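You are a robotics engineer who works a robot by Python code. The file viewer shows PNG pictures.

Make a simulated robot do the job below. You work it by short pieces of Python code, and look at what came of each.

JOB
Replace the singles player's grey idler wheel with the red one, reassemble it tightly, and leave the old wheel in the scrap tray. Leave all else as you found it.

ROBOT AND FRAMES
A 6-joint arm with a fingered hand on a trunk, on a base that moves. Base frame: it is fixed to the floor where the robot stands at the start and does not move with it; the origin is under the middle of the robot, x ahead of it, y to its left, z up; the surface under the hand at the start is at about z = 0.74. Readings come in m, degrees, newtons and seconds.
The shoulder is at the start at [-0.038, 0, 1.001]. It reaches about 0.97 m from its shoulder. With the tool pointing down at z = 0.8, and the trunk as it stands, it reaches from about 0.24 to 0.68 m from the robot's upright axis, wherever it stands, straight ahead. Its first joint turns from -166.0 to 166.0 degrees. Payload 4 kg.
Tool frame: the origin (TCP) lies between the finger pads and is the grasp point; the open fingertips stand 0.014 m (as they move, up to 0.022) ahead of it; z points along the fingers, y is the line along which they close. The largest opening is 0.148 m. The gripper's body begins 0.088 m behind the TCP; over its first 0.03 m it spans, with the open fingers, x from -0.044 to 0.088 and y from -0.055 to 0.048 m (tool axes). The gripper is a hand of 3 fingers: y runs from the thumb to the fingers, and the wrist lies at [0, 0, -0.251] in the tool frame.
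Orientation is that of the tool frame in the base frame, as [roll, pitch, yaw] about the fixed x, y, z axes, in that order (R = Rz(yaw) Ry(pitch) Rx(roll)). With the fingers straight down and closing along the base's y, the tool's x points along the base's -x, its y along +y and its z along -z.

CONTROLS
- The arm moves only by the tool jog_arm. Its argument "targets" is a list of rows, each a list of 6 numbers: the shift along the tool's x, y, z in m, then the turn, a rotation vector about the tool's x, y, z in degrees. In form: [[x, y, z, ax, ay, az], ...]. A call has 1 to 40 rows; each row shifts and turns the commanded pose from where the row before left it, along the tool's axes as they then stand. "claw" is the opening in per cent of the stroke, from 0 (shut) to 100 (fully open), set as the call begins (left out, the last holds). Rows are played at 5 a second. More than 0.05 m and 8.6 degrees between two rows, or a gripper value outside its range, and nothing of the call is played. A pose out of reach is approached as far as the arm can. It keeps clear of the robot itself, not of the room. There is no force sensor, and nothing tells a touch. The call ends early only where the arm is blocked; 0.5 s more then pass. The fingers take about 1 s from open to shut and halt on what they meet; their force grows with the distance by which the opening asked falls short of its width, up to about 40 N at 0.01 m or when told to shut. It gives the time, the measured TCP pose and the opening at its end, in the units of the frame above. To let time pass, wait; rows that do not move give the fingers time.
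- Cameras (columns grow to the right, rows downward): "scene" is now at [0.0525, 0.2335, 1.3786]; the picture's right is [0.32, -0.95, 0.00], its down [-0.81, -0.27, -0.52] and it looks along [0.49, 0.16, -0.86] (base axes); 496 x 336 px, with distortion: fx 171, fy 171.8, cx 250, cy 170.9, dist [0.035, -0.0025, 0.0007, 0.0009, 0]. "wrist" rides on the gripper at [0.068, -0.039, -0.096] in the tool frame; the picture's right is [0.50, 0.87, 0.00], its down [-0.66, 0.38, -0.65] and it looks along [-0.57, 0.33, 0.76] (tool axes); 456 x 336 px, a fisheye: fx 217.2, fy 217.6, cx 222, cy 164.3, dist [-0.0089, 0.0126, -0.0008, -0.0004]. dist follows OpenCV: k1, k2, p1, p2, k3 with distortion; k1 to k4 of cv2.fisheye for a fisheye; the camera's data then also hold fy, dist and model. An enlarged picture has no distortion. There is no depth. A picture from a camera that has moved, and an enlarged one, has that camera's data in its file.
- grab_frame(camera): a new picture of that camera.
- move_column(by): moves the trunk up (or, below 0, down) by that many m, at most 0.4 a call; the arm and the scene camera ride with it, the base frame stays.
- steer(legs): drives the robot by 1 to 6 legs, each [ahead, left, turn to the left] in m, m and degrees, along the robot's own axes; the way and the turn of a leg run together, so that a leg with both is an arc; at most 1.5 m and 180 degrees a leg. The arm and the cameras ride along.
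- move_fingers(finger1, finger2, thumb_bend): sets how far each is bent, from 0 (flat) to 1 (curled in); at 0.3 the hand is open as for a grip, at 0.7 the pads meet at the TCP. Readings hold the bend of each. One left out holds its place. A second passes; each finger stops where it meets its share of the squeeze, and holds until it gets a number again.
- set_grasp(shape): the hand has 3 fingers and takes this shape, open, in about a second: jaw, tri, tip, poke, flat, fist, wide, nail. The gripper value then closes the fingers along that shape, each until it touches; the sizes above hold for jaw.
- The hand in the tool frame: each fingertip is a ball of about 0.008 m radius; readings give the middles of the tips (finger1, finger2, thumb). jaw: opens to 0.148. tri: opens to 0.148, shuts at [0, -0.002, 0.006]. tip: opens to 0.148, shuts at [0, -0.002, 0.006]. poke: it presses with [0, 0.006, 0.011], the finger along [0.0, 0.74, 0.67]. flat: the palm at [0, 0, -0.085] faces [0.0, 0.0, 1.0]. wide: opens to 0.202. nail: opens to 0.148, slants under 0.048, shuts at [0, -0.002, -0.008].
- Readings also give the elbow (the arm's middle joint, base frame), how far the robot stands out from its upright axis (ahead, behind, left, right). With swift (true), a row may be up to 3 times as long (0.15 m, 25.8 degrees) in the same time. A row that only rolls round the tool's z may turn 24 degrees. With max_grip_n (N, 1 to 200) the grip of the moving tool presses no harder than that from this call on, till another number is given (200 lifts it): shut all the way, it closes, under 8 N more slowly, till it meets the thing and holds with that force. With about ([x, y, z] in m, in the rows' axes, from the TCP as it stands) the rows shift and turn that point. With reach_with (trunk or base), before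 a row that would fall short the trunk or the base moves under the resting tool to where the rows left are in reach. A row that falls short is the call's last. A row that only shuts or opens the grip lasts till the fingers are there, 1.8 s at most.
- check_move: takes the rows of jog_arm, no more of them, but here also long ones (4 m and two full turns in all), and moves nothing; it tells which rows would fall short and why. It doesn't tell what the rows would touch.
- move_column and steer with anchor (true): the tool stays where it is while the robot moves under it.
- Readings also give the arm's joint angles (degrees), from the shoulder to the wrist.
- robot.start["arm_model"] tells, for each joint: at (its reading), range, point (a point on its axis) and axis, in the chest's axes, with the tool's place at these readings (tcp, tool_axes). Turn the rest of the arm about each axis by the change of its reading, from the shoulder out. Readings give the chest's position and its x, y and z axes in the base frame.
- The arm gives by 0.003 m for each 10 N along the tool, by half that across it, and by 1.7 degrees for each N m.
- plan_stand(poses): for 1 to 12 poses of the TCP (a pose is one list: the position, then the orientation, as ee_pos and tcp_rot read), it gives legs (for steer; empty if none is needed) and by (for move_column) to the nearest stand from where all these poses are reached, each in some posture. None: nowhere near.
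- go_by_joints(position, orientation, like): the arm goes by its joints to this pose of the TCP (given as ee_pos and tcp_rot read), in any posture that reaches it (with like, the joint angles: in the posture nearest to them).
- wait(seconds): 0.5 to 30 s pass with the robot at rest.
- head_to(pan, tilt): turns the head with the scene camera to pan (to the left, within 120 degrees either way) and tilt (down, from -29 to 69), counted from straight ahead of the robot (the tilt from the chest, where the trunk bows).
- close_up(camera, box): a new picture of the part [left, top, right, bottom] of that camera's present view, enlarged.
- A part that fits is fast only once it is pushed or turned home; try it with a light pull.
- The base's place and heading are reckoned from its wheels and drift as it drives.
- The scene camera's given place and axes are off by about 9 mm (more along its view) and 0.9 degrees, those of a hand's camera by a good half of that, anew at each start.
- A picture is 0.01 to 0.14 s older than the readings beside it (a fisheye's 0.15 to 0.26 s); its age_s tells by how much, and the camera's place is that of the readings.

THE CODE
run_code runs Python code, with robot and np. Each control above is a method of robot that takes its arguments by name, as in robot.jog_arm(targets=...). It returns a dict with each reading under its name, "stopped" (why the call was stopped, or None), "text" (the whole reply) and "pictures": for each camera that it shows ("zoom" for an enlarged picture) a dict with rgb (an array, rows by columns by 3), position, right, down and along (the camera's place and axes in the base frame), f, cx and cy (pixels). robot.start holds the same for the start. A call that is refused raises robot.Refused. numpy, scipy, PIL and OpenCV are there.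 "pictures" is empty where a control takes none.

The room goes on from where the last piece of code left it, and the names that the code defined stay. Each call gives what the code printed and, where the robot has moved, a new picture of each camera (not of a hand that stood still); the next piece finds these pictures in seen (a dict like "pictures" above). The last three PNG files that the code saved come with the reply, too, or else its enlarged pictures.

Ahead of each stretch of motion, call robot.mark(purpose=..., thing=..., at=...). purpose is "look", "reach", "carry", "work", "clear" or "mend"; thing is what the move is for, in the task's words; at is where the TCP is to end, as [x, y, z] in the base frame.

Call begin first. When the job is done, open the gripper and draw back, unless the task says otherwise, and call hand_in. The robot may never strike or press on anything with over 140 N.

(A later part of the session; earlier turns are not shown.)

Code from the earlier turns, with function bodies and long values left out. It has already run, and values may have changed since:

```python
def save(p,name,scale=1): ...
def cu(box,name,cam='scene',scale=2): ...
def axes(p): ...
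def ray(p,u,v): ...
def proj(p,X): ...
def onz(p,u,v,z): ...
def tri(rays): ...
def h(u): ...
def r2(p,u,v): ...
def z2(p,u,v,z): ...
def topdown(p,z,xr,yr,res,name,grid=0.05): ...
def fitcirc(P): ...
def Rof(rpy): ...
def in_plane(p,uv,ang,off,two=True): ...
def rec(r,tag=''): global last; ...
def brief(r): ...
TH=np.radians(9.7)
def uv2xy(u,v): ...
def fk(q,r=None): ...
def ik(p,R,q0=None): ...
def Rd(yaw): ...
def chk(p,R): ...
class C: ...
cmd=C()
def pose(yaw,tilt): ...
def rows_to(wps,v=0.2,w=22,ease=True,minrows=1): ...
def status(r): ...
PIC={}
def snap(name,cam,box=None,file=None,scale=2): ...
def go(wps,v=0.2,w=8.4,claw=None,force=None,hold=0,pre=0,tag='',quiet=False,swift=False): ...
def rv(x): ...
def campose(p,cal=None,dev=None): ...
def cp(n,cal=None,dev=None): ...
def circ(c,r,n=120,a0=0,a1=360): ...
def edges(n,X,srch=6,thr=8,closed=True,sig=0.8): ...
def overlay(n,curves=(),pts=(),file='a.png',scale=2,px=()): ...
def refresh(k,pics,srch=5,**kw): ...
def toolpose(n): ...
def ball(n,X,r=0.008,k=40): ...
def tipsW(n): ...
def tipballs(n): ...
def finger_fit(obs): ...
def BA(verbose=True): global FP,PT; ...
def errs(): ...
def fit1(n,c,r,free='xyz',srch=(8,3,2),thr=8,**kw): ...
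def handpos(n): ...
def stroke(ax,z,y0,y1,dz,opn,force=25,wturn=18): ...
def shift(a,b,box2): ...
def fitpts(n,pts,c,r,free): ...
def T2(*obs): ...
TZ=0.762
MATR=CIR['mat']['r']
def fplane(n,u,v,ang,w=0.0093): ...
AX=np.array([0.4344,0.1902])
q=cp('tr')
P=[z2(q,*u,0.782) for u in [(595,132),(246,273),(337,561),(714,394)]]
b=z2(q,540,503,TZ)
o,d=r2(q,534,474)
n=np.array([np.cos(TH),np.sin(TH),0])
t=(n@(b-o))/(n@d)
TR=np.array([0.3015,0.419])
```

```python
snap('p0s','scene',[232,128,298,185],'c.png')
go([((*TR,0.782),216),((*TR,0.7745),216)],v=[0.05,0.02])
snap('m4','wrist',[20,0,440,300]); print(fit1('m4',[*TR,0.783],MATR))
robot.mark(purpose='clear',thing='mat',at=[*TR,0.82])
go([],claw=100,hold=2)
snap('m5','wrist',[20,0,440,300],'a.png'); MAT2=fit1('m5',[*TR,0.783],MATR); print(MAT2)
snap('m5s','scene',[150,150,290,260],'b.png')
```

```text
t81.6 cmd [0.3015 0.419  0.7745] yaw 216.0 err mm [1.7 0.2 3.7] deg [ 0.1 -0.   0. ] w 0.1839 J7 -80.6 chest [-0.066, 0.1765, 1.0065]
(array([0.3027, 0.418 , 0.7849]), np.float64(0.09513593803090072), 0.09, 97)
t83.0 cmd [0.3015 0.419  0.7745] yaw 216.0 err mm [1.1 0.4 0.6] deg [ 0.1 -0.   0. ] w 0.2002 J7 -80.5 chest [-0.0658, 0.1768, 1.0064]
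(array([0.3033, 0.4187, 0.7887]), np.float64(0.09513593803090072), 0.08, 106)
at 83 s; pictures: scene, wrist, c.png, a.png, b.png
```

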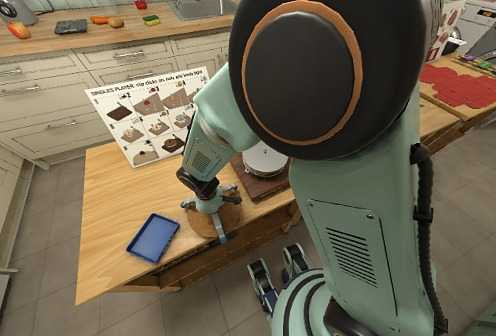

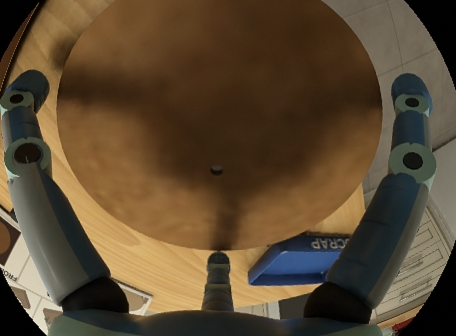

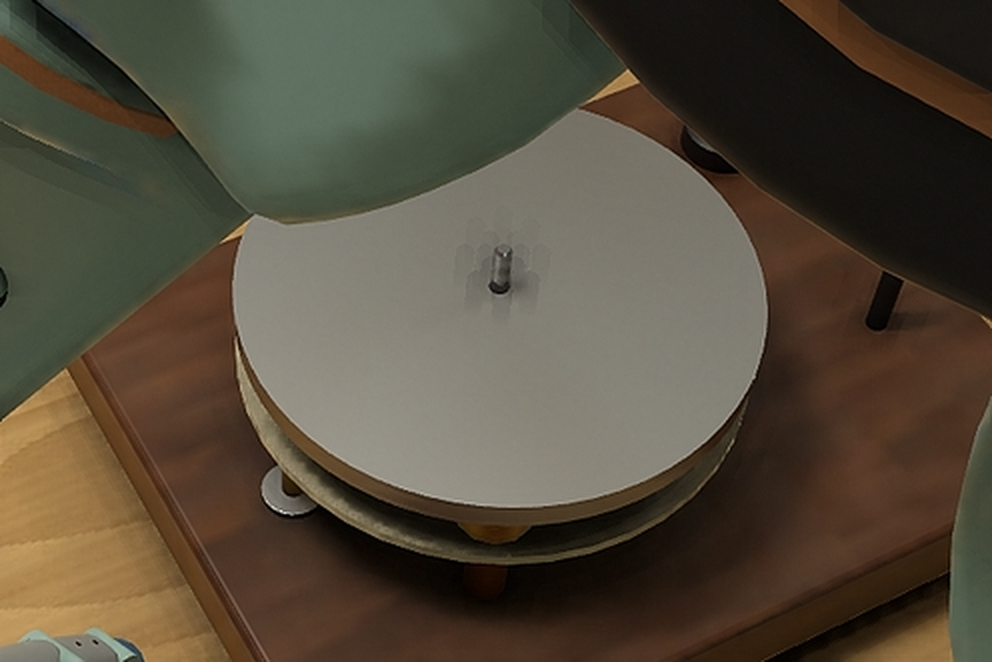

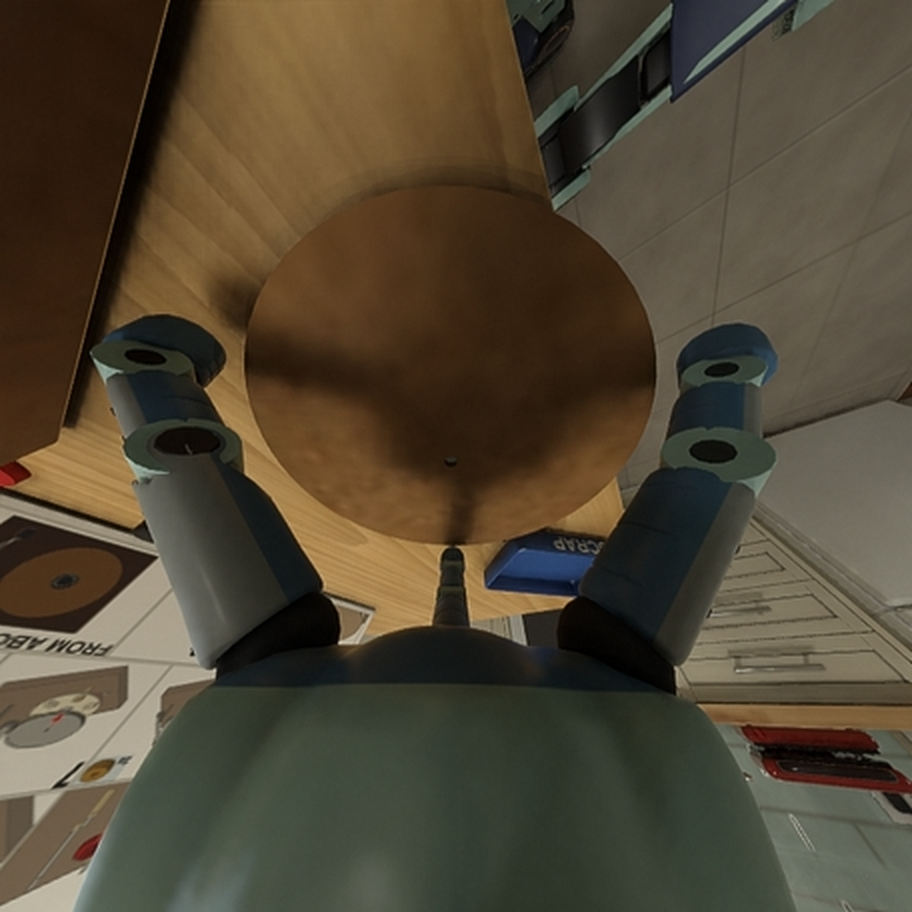

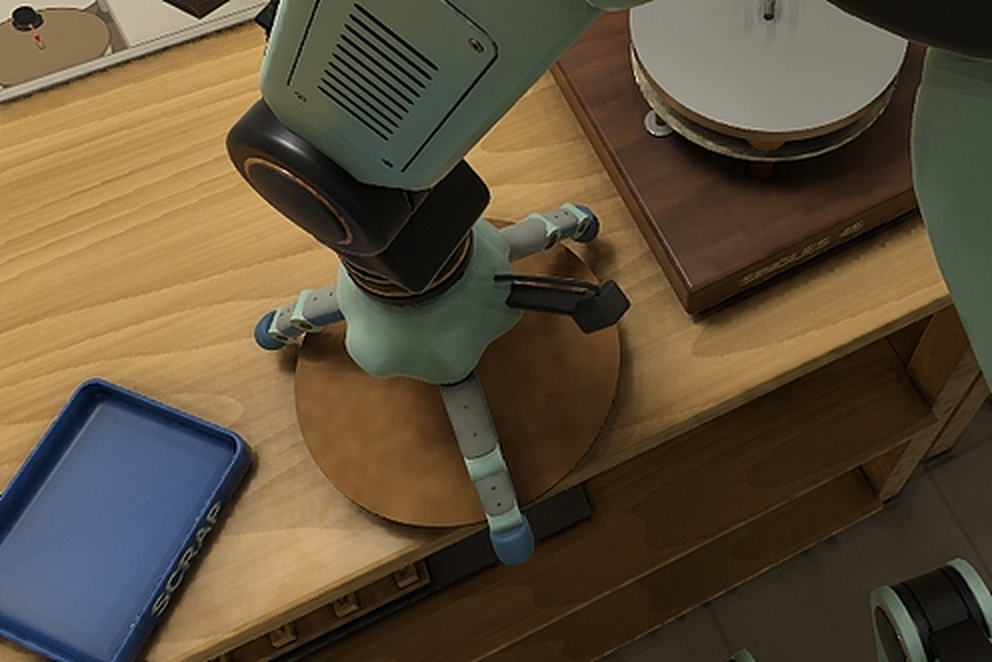

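```python
AX=np.array([0.4345,0.1905])
print('top',fitpts('p0s',[(232,295),(768,310),(500,507),(330,452),(690,448),(700,170),(620,122)],[*AX,0.874],0.088,'xyr'))
c=fitpts('p0s',[(232,295),(768,310),(500,507),(330,452),(690,448),(700,170),(620,122)],[*AX,0.874],0.088,'xyr')[0]
print('bottom',fitpts('p0s',[(500,524),(400,502),(620,503)],c[:3]-[0,0,0.008],c[3],'z'))
print('plate',fitpts('p0s',[(500,564),(400,541),(620,540),(235,360),(268,448),(742,430)],c[:3]-[0,0,0.03],c[3],'zr'))
snap('p0z','scene',[245,160,285,188],'a.png')
```

```text
top (array([0.4346, 0.1908, 0.874 , 0.087 ]), array([-0.1 ,  0.39,  0.61,  0.02, -0.98,  0.55, -0.48]))
bottom (array([0.4346, 0.1908, 0.8647, 0.087 ]), array([ 0.71, -0.57, -0.18]))
plate (array([0.4346, 0.1908, 0.8436, 0.0877]), array([ 1.09, -0.99,  0.13, -0.6 , -0.53,  0.91]))
at 83 s; pictures: a.png
```

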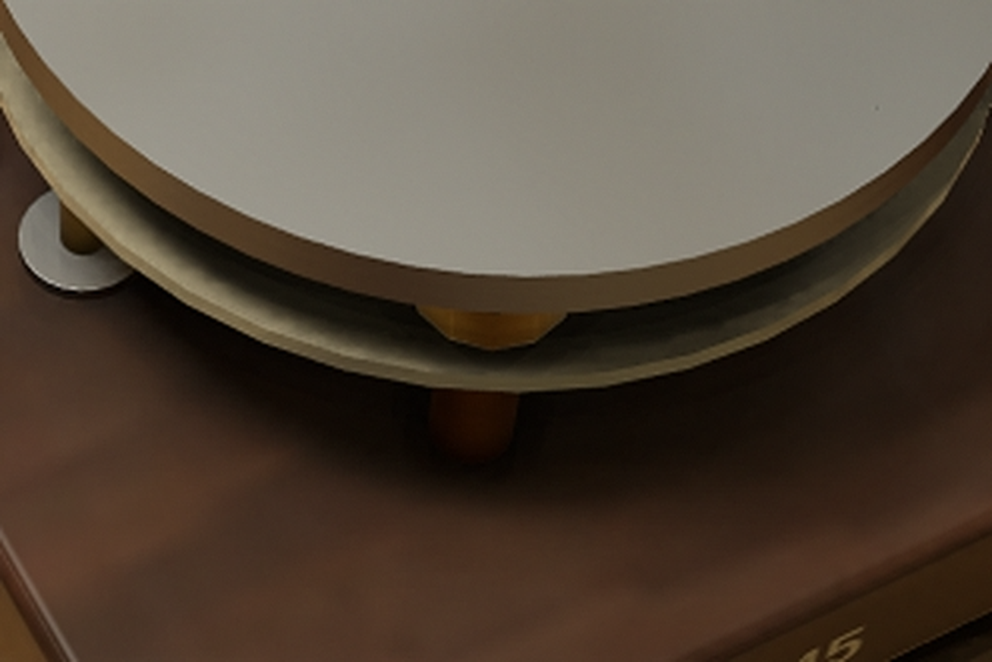

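```python
go([((*TR,0.82),216)],v=0.12,quiet=True)
robot.mark(purpose='reach',thing='platter',at=[*AX,0.8745])
go([((0.315,0.395,0.885),216),((0.39,0.27,0.915),216),((0.43,0.198,0.91),216),((*AX,0.895),216)],v=0.2)
snap('p1','wrist',[20,0,440,300],'a.png'); PL=fit1('p1',[*AX,0.874],0.0872,'xyr'); print(PL, fit1('p1',[*AX,0.874],0.0875,'xyz'))
snap('p1z','wrist',[190,110,250,170],'b.png')
```

```text
t86.3 cmd [0.4345 0.1905 0.895 ] yaw 216.0 err mm [ 0.7 -1.7  1.3] deg [0.2 0.  0. ] w 0.2002 J7 -126.3 chest [-0.0659, 0.1767, 1.0064]
(array([0.4344, 0.1899, 0.874 ]), np.float64(0.08653393389955737), 0.09, 120) (array([0.4348, 0.1906, 0.8727]), np.float64(0.0875), 0.09, 120)
at 86 s; pictures: scene, wrist, a.png, b.png
```

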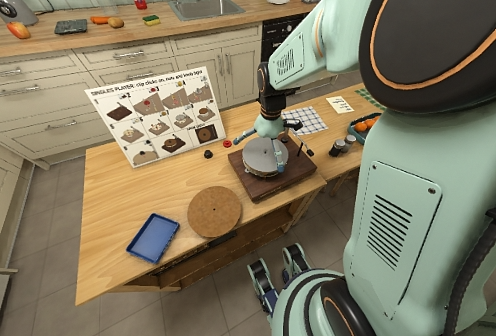

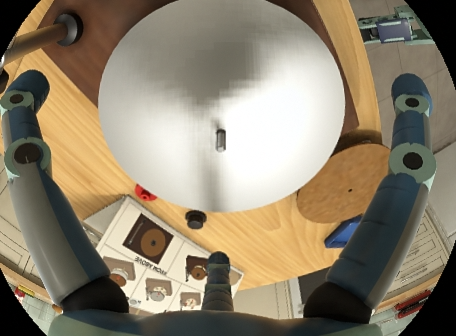

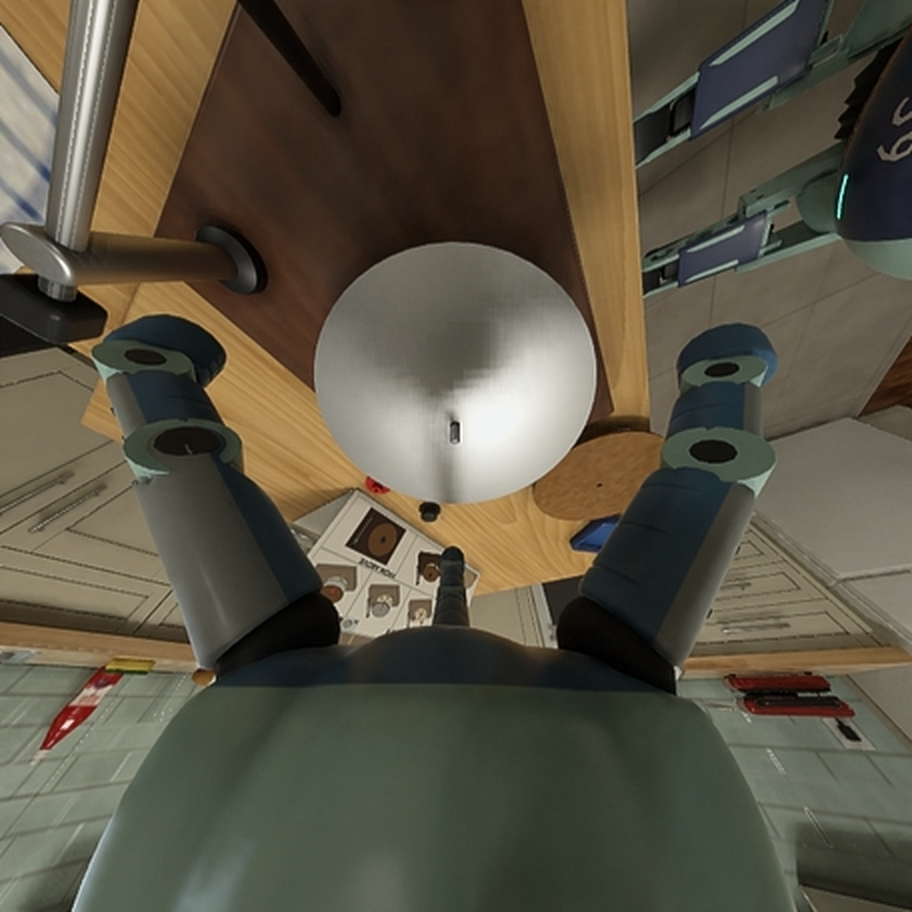

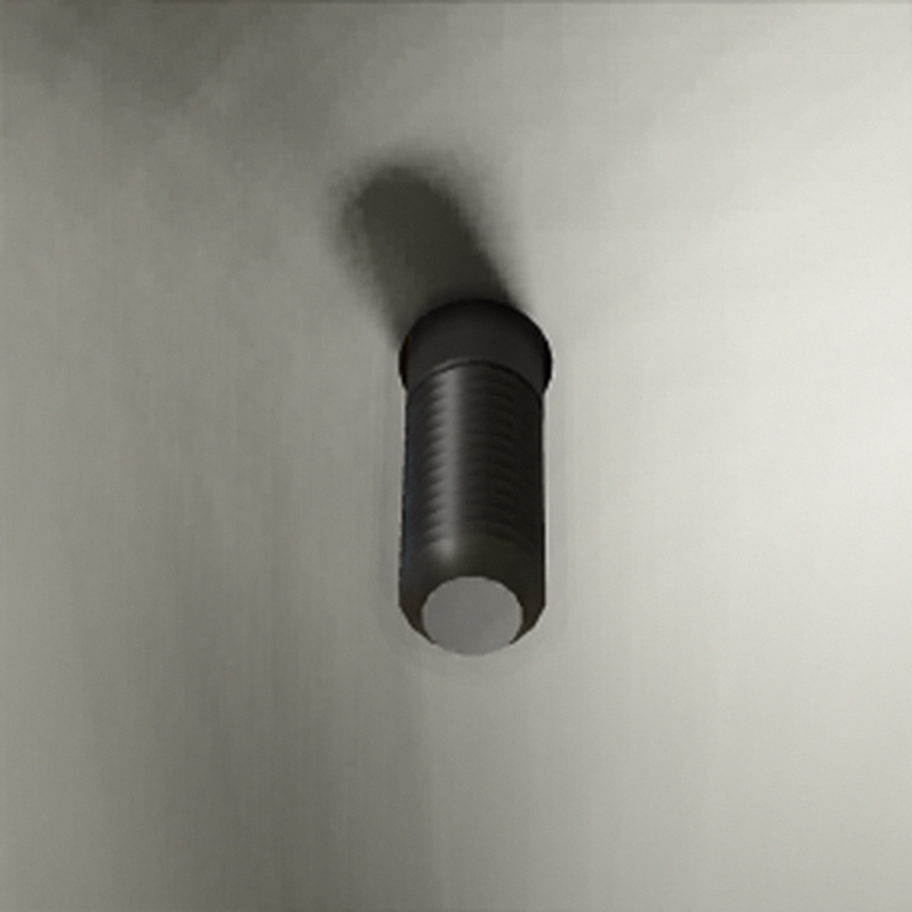

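```python
AX=np.array([0.4345,0.1902]); PLR=0.0868
go([((*AX,0.8735),216)],v=0.06,claw=95)
go([],claw=0,force=20,hold=1); print(last['fingertips'],last['bend'])
snap('p2','wrist',[20,0,440,300]); snap('p2s','scene',[225,125,305,190],'a.png'); snap('p2z','scene',[232,140,256,158])
robot.mark(purpose='carry',thing='platter',at=[0.47,0.62,0.772])
go([((*AX,0.8825),216)],v=0.02); print(last['fingertips'])
snap('p3','wrist',[20,0,440,300]); snap('p3s','scene',[225,125,305,190],'b.png'); snap('p3z','scene',[230,138,254,156],'c.png')
print(fit1('p2',[*AX,0.874],PLR),fit1('p3',[*AX,0.880],PLR))
```

```text
t87.1 cmd [0.4345 0.1902 0.8735] yaw 216.0 err mm [ 0.3 -1.1  0.7] deg [ 0.1 -0.   0. ] w 0.1929 J7 -126.1 chest [-0.0658, 0.1768, 1.0064]
t88.7 cmd [0.4345 0.1902 0.8735] yaw 216.0 err mm [ 0.1 -0.6  2.6] deg [0.2 0.  0. ] w 0.1646 J7 -126.2 chest [-0.0661, 0.1767, 1.0064]
[[0.0771, 0.0453, 0.0019], [-0.0768, 0.0438, 0.0004], [-0.0001, -0.0885, 0.0021]] [0.24, 0.24, 0.19]
t89.8 cmd [0.4345 0.1902 0.8825] yaw 216.0 err mm [-0.3  0.3  7.4] deg [ 0.7  0.1 -0.2] w 0.1266 J7 -126.8 chest [-0.0662, 0.1768, 1.006]
[[0.0465, 0.0261, 0.0091], [-0.0474, 0.028, 0.0101], [-0.0004, -0.0671, 0.0079]]
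(array([0.4347, 0.1902, 0.8745]), np.float64(0.0868), 0.12, 112) (array([0.4331, 0.1938, 0.8763]), np.float64(0.0868), 0.23, 69)
at 90 s; pictures: scene, wrist, a.png, b.png, c.png
```

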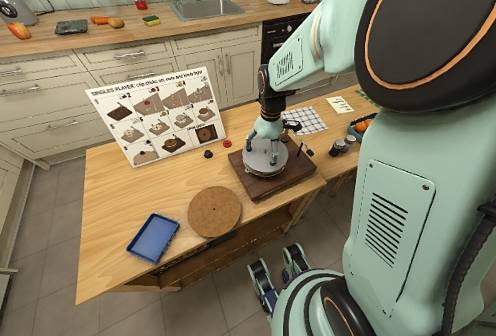

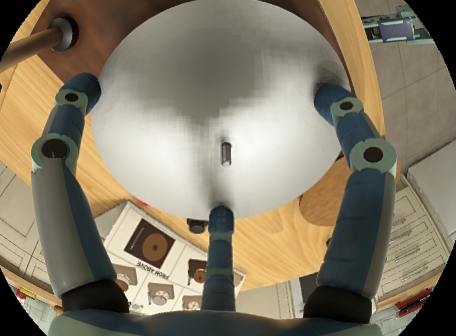

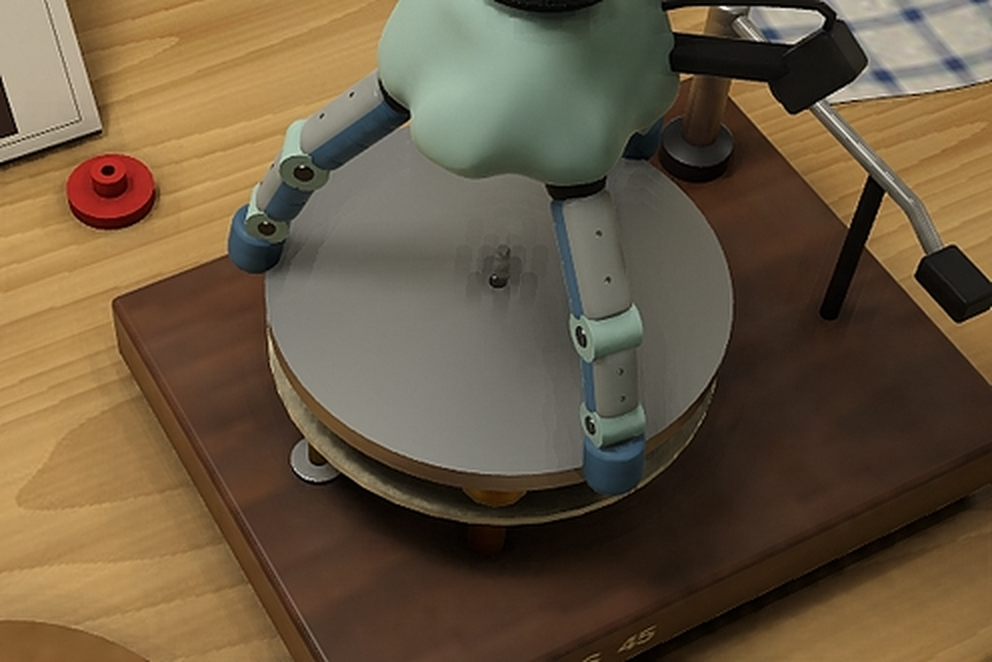

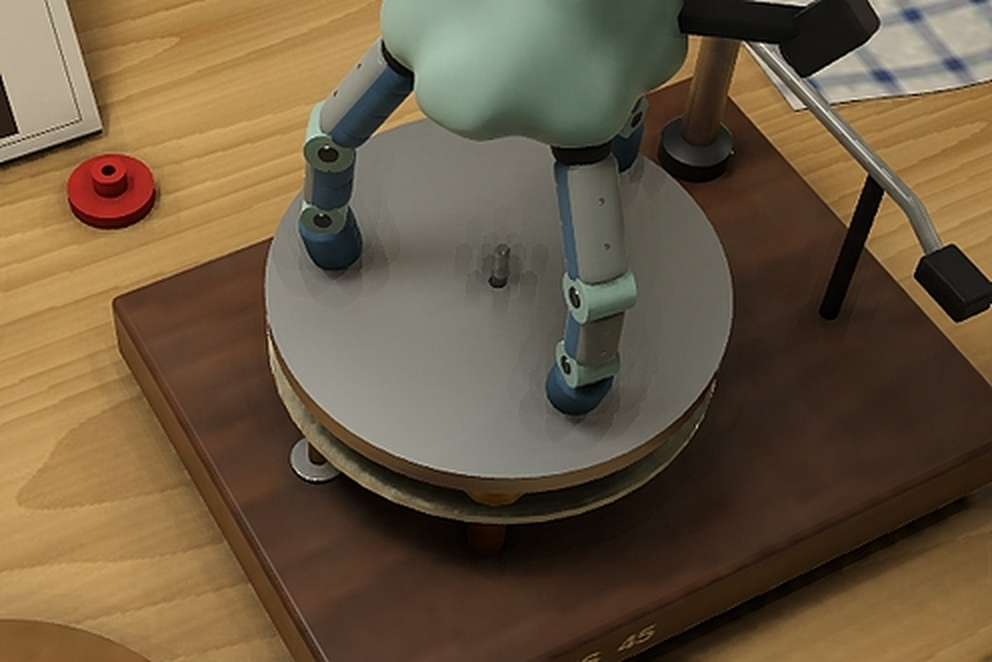

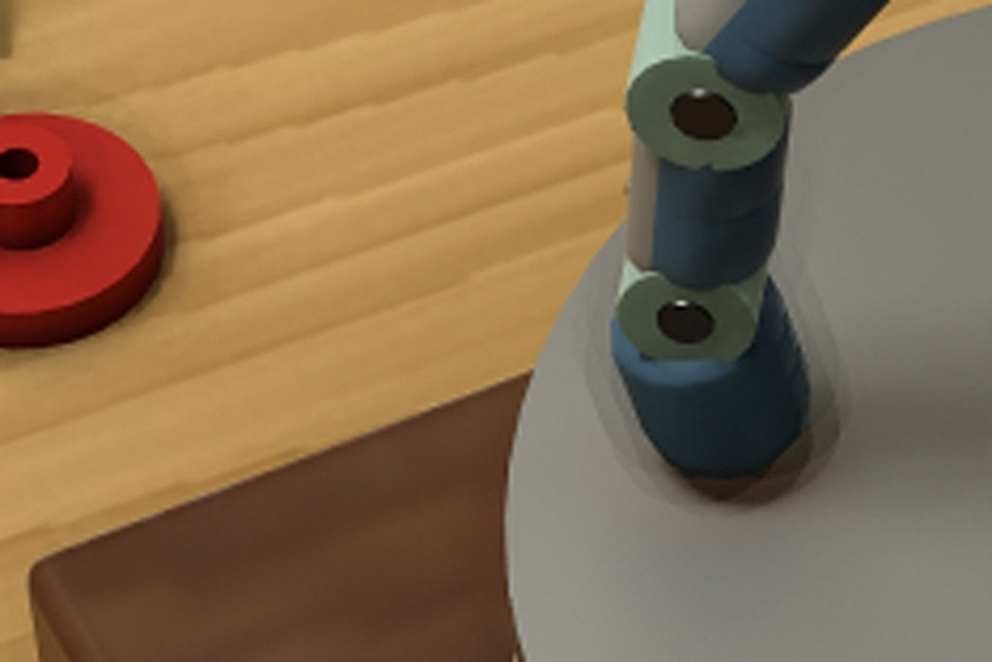

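```python
robot.mark(purpose='mend',thing='platter: grip it deeper',at=[*AX,0.8665])
go([((*AX,0.890),216)],v=0.05,claw=97,hold=2)
go([((*AX,0.8660),216)],v=0.06)
go([],claw=0,force=20,hold=1); print(last['fingertips'],last['bend'])
snap('p2','wrist',[20,0,440,300]); snap('p2s','scene',[225,125,305,190],'a.png'); snap('p2z','scene',[232,142,256,160],'c.png')
robot.mark(purpose='carry',thing='platter',at=[0.27,0.635,0.78])
go([((*AX,0.8715),216)],v=0.015); print(last['fingertips'])
snap('p3','wrist',[20,0,440,300]); snap('p3s','scene',[225,125,305,190],'b.png')
print(fit1('p2',[*AX,0.874],PLR),fit1('p3',[*AX,0.878],PLR))
```

```text
t90.9 cmd [0.4345 0.1902 0.89  ] yaw 216.0 err mm [0.1 0.2 0.3] deg [ 0.1 -0.   0.1] w 0.1951 J7 -126.1 chest [-0.0659, 0.1771, 1.0065]
t91.6 cmd [0.4345 0.1902 0.866 ] yaw 216.0 err mm [ 0.7 -0.4  0.8] deg [ 0.1 -0.   0.1] w 0.1953 J7 -126.1 chest [-0.0659, 0.1771, 1.0065]
t93.3 cmd [0.4345 0.1902 0.866 ] yaw 216.0 err mm [0.4 0.4 0.9] deg [ 0.1 -0.   0.1] w 0.1696 J7 -126.1 chest [-0.066, 0.1772, 1.0065]
[[0.0786, 0.0459, -0.0002], [-0.0784, 0.0454, 0.0006], [-0.0011, -0.0911, -0.0002]] [0.22, 0.23, 0.18]
t94.1 cmd [0.4345 0.1902 0.8715] yaw 216.0 err mm [-0.7 -1.  -2.4] deg [ 0.1 -0.   0.1] w 0.1667 J7 -126.1 chest [-0.0657, 0.177, 1.0065]
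[[0.0773, 0.0447, 0.0006], [-0.0771, 0.0441, 0.001], [-0.0006, -0.0892, 0.0012]]
(array([0.4347, 0.1895, 0.8747]), np.float64(0.0868), 0.1, 113) (array([0.4348, 0.1893, 0.8789]), np.float64(0.0868), 0.13, 110)
at 94 s; pictures: scene, wrist, a.png, c.png, b.png
```

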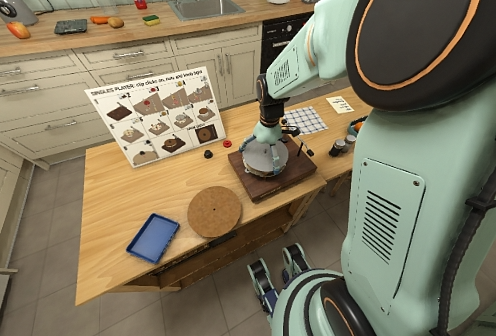

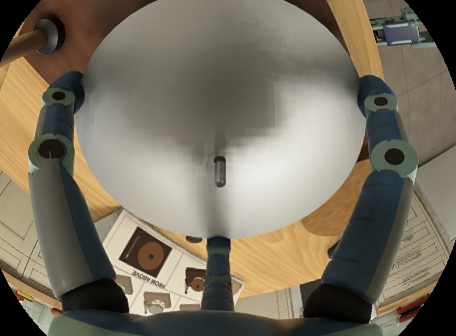

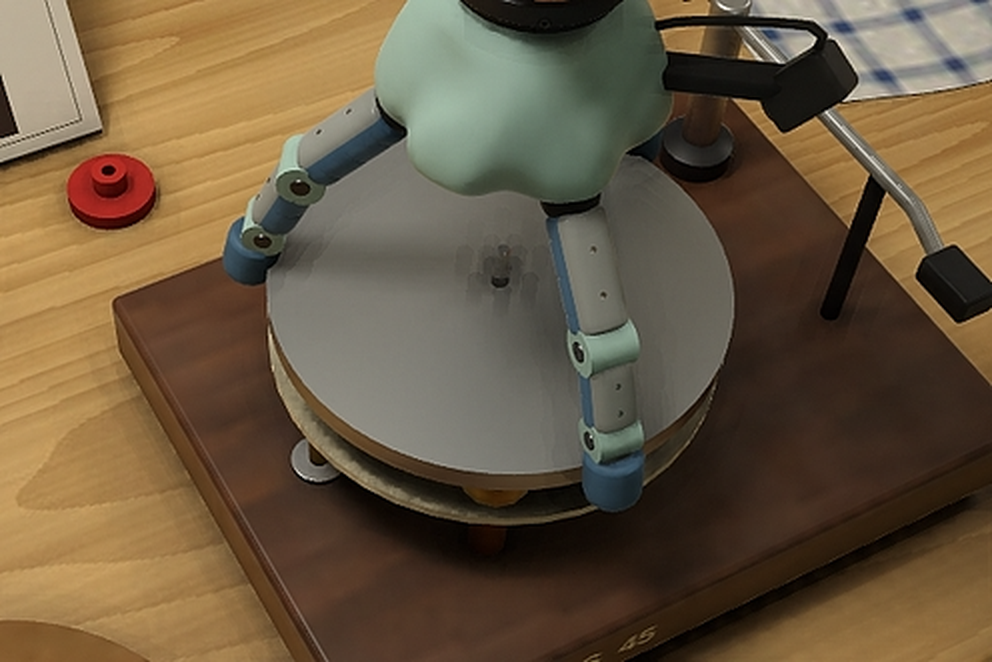

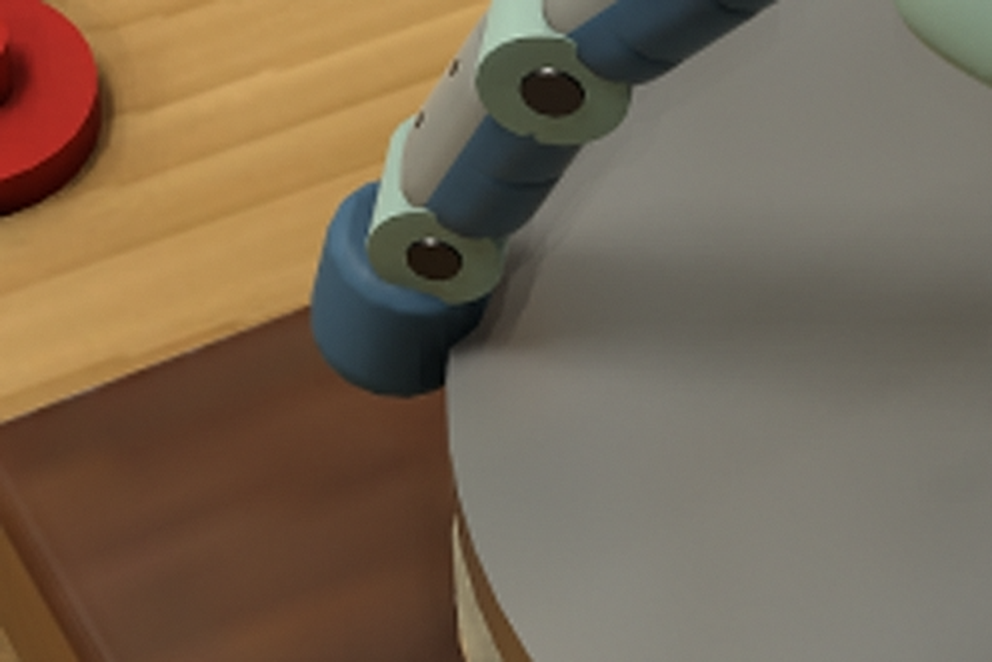

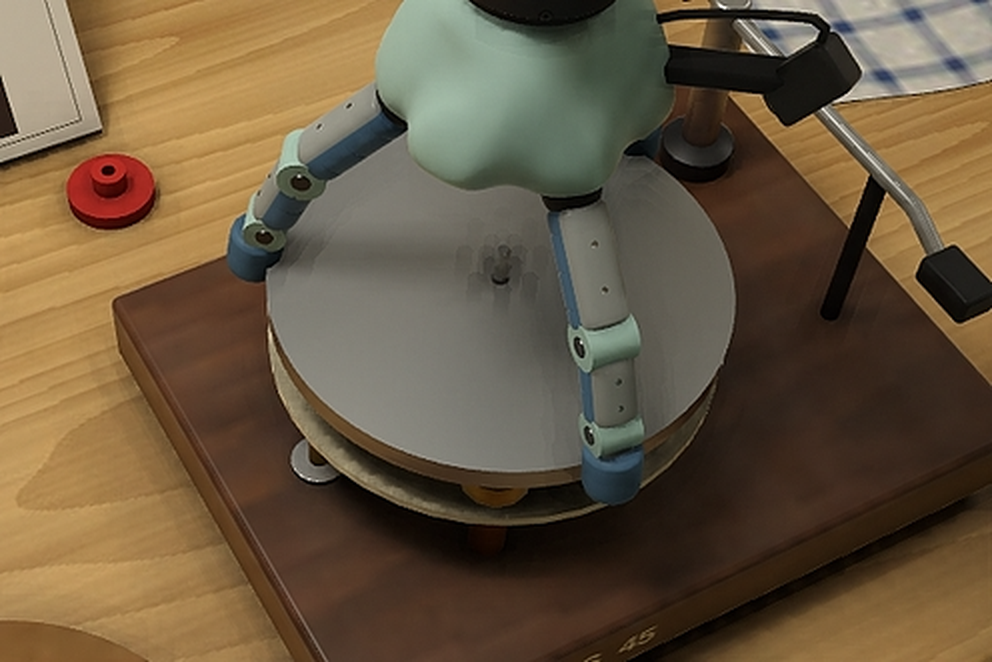

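```python
def inhand(n,c,r):
    c,r,e,k=fit1(n,c,r); p,R=toolpose(n); return ((c-p)*1e3).round(1),e,k
go([((*AX,0.880),216)],v=0.02,claw=0,force=30); print(last['fingertips'])
snap('p4','wrist',[20,0,440,300]); print(inhand('p4',[*AX,0.887],PLR))
snap('p4s','scene',[225,125,305,190],'b.png')
snap('sc','scene',[115,200,195,275],'a.png')
import time
snap('p4b','wrist',[20,0,440,300]); print(inhand('p4b',[*AX,0.887],PLR))
```

```text
t95.0 cmd [0.4345 0.1902 0.88  ] yaw 216.0 err mm [ 0.3 -0.6  0.1] deg [ 0.1 -0.   0.1] w 0.1628 J7 -126.2 chest [-0.0658, 0.1772, 1.0066]
[[0.0773, 0.0447, 0.0006], [-0.0768, 0.0447, 0.0006], [-0.0006, -0.0892, 0.0012]]
(array([-0.4, -0.5,  6.9]), 0.07, 107)
(array([-0.4, -0.5,  6.9]), 0.07, 106)
at 95 s; pictures: scene, wrist, b.png, a.png
```

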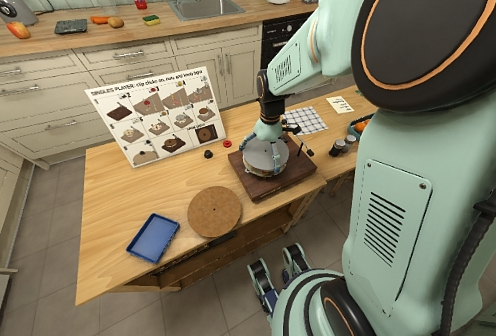

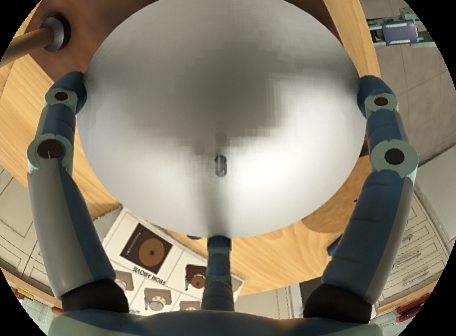

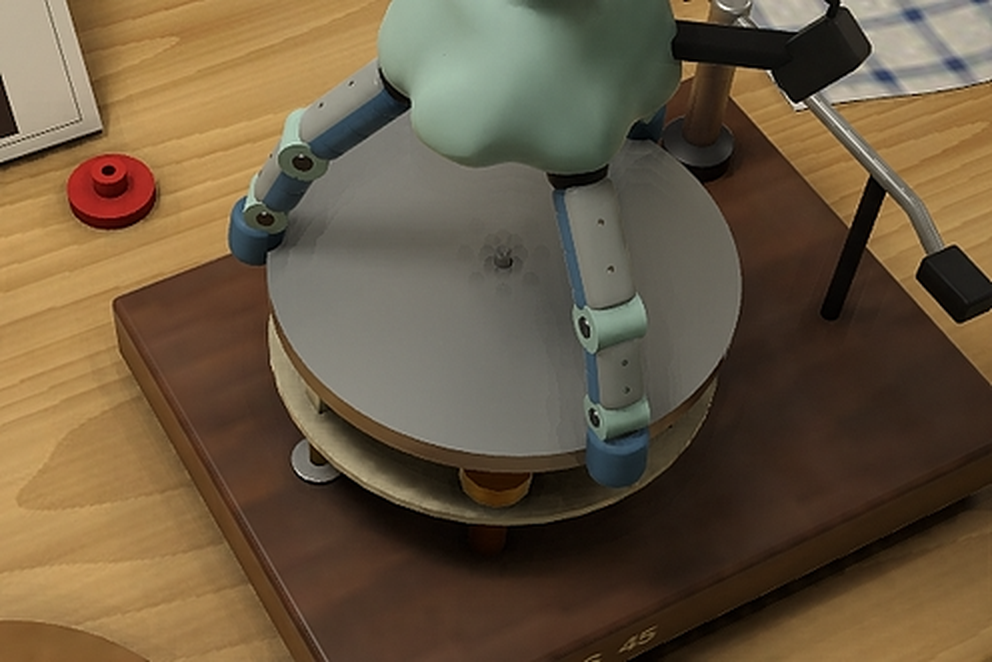

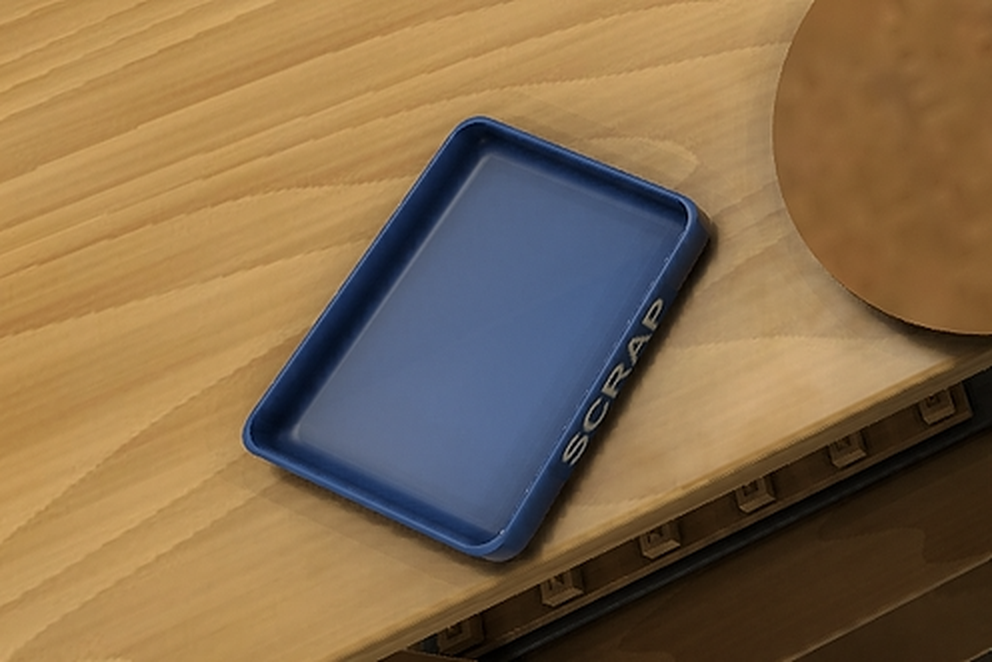

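```python
r=rec(robot.wait(seconds=2)); print(r['fingertips'],r['gripper_width'])
snap('p4c','wrist',[20,0,440,300]); print(inhand('p4c',[*AX,0.887],PLR))
q=cp('sc'); P=[z2(q,*u,0.786) for u in [(472,119),(693,200),(492,553),(245,443)]]; print(P,np.mean(P,0)); SC=np.mean(P,0)[:2]
print(T2(('k6r',262,622),('sc',472,119)),T2(('k6r',445,688),('sc',245,443)),T2(('k6r',418,520),('sc',693,200)))
print(np.linalg.norm(SC-MAT2[0][:2]))
for yw in (216,230,250): print(yw,ik(np.r_[SC,0.79],Rd(yw)))
```

```text
[[0.0773, 0.0447, 0.0006], [-0.0768, 0.0447, 0.0006], [-0.0006, -0.0892, 0.0012]] 0.1621
(array([-0.3, -0.5,  6.9]), 0.06, 106)
[array([0.3509, 0.6314, 0.786 ]), array([0.2933, 0.5494, 0.786 ]), array([0.1885, 0.6221, 0.786 ]), array([0.2492, 0.7059, 0.786 ])] [0.2705 0.6272 0.786 ]
(array([0.3551, 0.6347, 0.7809]), array([1.51, 1.51])) (array([0.2542, 0.7123, 0.778 ]), array([2.49, 2.49])) (array([0.2953, 0.5509, 0.7814]), array([0.06, 0.06]))
0.21108538182114017
216 (array([-50.7931,  33.3438,   0.    ,  94.7861, -12.348 ,  45.3242, -61.0778]), np.float64(2.0050755518988863e-08))
230 (array([-50.794 ,  33.3442,   0.    ,  94.7857, -12.3481,  45.3244, -75.0769]), np.float64(1.9847799365335424e-08))
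250 (array([-50.7954,  33.3443,   0.    ,  94.7859, -12.3484,  45.3243, -95.0754]), np.float64(1.9582561309174394e-08))
at 97 s; pictures: scene, wrist, 202_zoom.png
```

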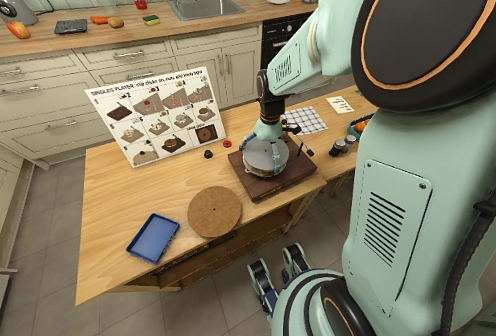

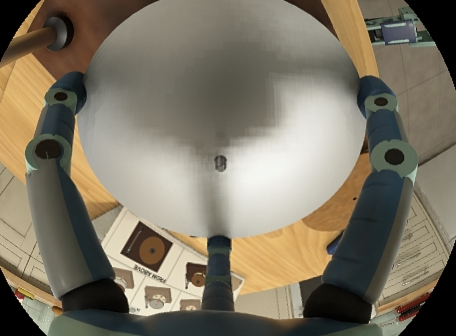

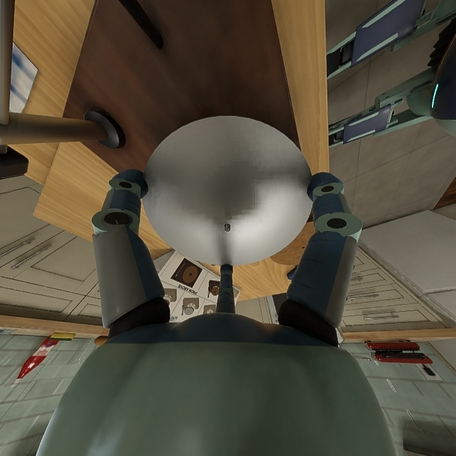

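```python
SC=np.array([0.2715,0.629])
go([((*AX,0.897),216),((0.431,0.198,0.908),216),((0.39,0.33,0.905),222),((0.34,0.48,0.86),231),((0.28,0.612,0.825),239),((*SC,0.805),240)],v=[0.03,0.06,0.14,0.16,0.14,0.08])
snap('p5','wrist',[20,0,440,300],'a.png'); print(inhand('p5',[*SC,0.812],PLR),last['fingertips'])
snap('p5s','scene',[90,170,250,290],'b.png')
```

```text
t102.3 cmd [0.2715 0.629  0.805 ] yaw 240.0 err mm [ 0.8 -0.2  1.5] deg [-0.1 -0.  -0.4] w 0.1613 J7 -84.9 chest [-0.0657, 0.1773, 1.0066]
(array([ 1.5, -1.2,  5.1]), 0.32, 98) [[0.0776, 0.0443, 0.0009], [-0.0761, 0.0443, 0.0021], [-0.0006, -0.0892, 0.0012]]
at 102 s; pictures: scene, wrist, a.png, b.png
```

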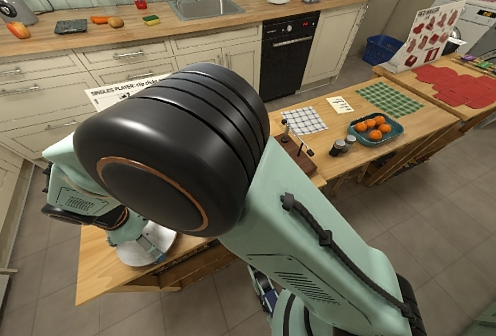

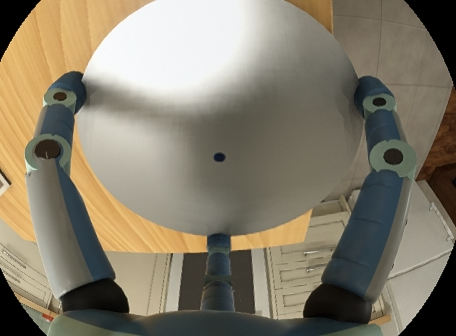

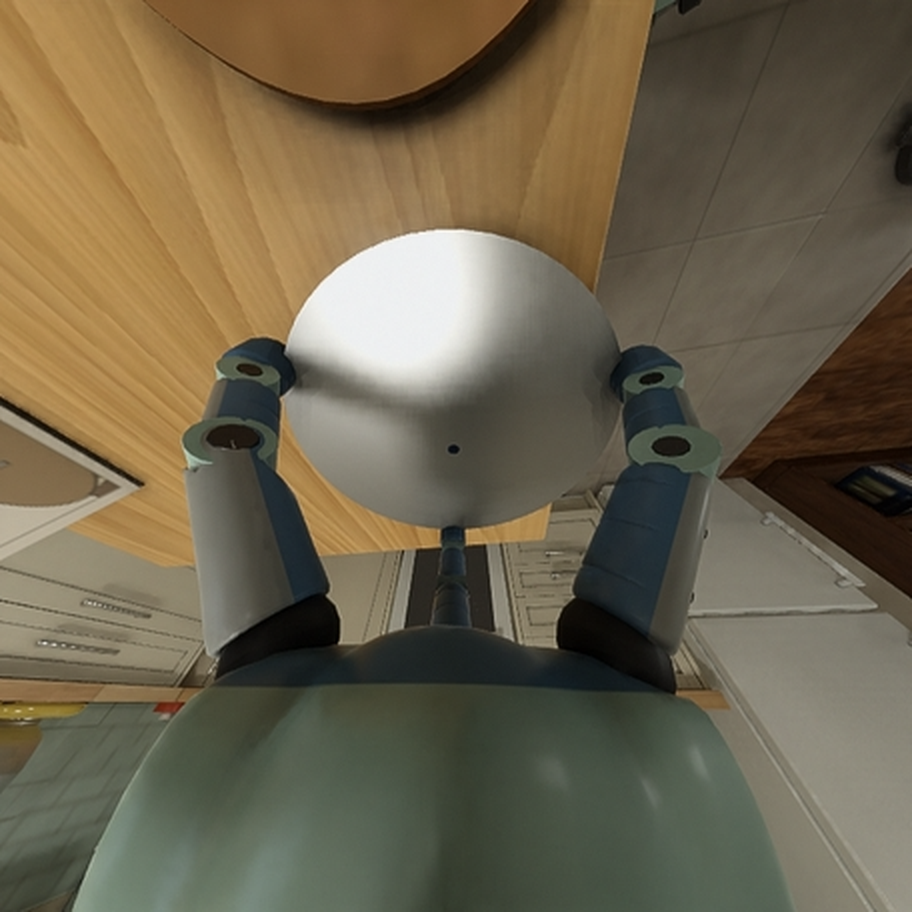

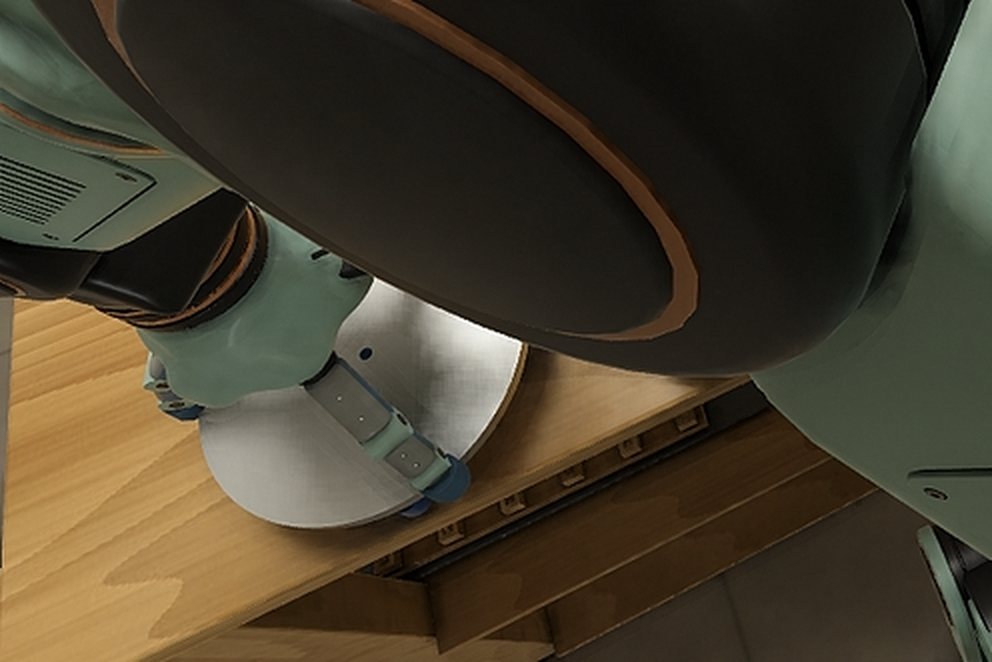

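```python
go([((*SC,0.793),240),((*SC,0.7845),240)],v=[0.05,0.02])
snap('p6','wrist',[20,0,440,300]); print(inhand('p6',[*SC,0.791],PLR),last['fingertips'])
snap('p6s','scene',[90,170,250,290],'b.png')
```

```text
t103.8 cmd [0.2715 0.629  0.7845] yaw 240.0 err mm [1.7 0.  5.2] deg [ 0.   0.4 -0. ] w 0.1614 J7 -85.8 chest [-0.0662, 0.1769, 1.0066]
(array([ 0.6, -1.6,  5.6]), 0.1, 101) [[0.0779, 0.0448, 0.0008], [-0.0748, 0.0445, 0.0031], [-0.0004, -0.0899, 0.0008]]
at 104 s; pictures: scene, wrist, b.png
```

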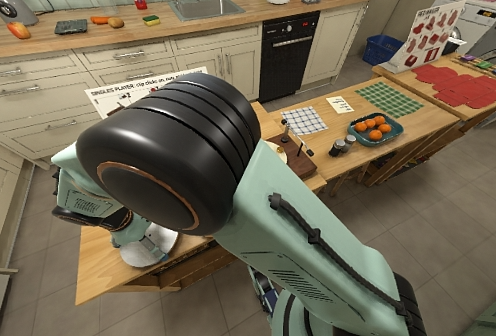

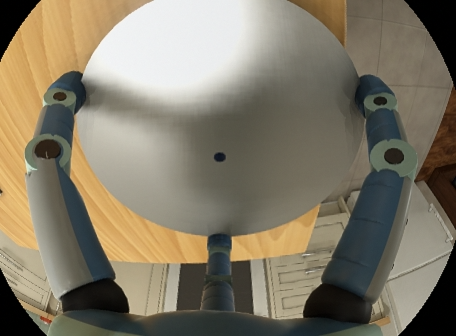

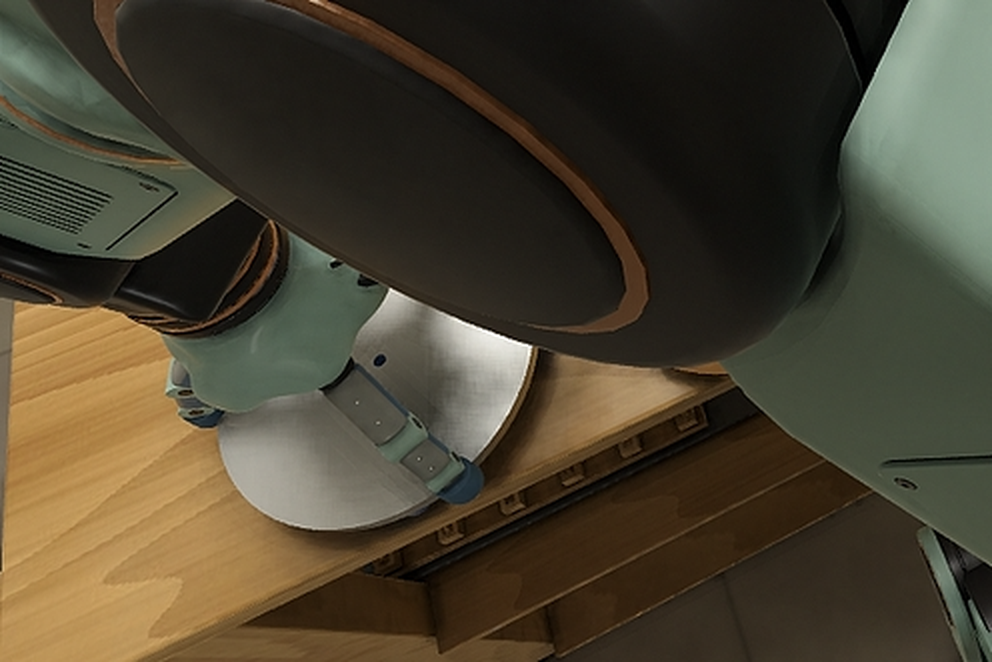

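```python
robot.mark(purpose='clear',thing='platter',at=[*SC,0.83])
go([],claw=97,hold=2)
snap('p7','wrist',[20,0,440,300]); PL2=fit1('p7',[*SC,0.795],PLR); print(PL2)
go([((*SC,0.83),240)],v=0.12,quiet=True)
robot.mark(purpose='reach',thing='nuts of the plate',at=[0.37,0.23,0.865])
go([((0.30,0.55,0.89),225),((0.37,0.33,0.94),170),((0.40,0.24,0.94),140)],v=0.22,w=12,swift=True,claw=70)
r=rec(robot.set_grasp(shape='tri'),'tri'); r['cmd']=(cmd.p.copy(),cmd.R.copy(),cmd.yaw); print(r['fingertips'])
snap('n0','wrist',[90,0,350,230],'a.png'); snap('n0s','scene',[228,120,303,190],'b.png'); snap('n0f','wrist')
```

```text
t105.1 cmd [0.2715 0.629  0.7845] yaw 240.0 err mm [0.8 0.6 0.7] deg [-0.1 -0.   0.1] w 0.1947 J7 -85.1 chest [-0.0659, 0.177, 1.0065]
(array([0.2717, 0.6274, 0.7942]), np.float64(0.0868), 0.09, 111)
t108.7 cmd [0.4  0.24 0.94] yaw 140.0 err mm [-2.2  0.4  1. ] deg [ 0.2  0.2 -0.5] w 0.1411 J7 -41.5 chest [-0.0658, 0.1771, 1.0065]
[[0.0703, 0.0411, 0.0061], [-0.0713, 0.0412, 0.0053], [0.0, -0.0825, 0.0053]]
at 110 s; pictures: scene, wrist, a.png, b.png
```

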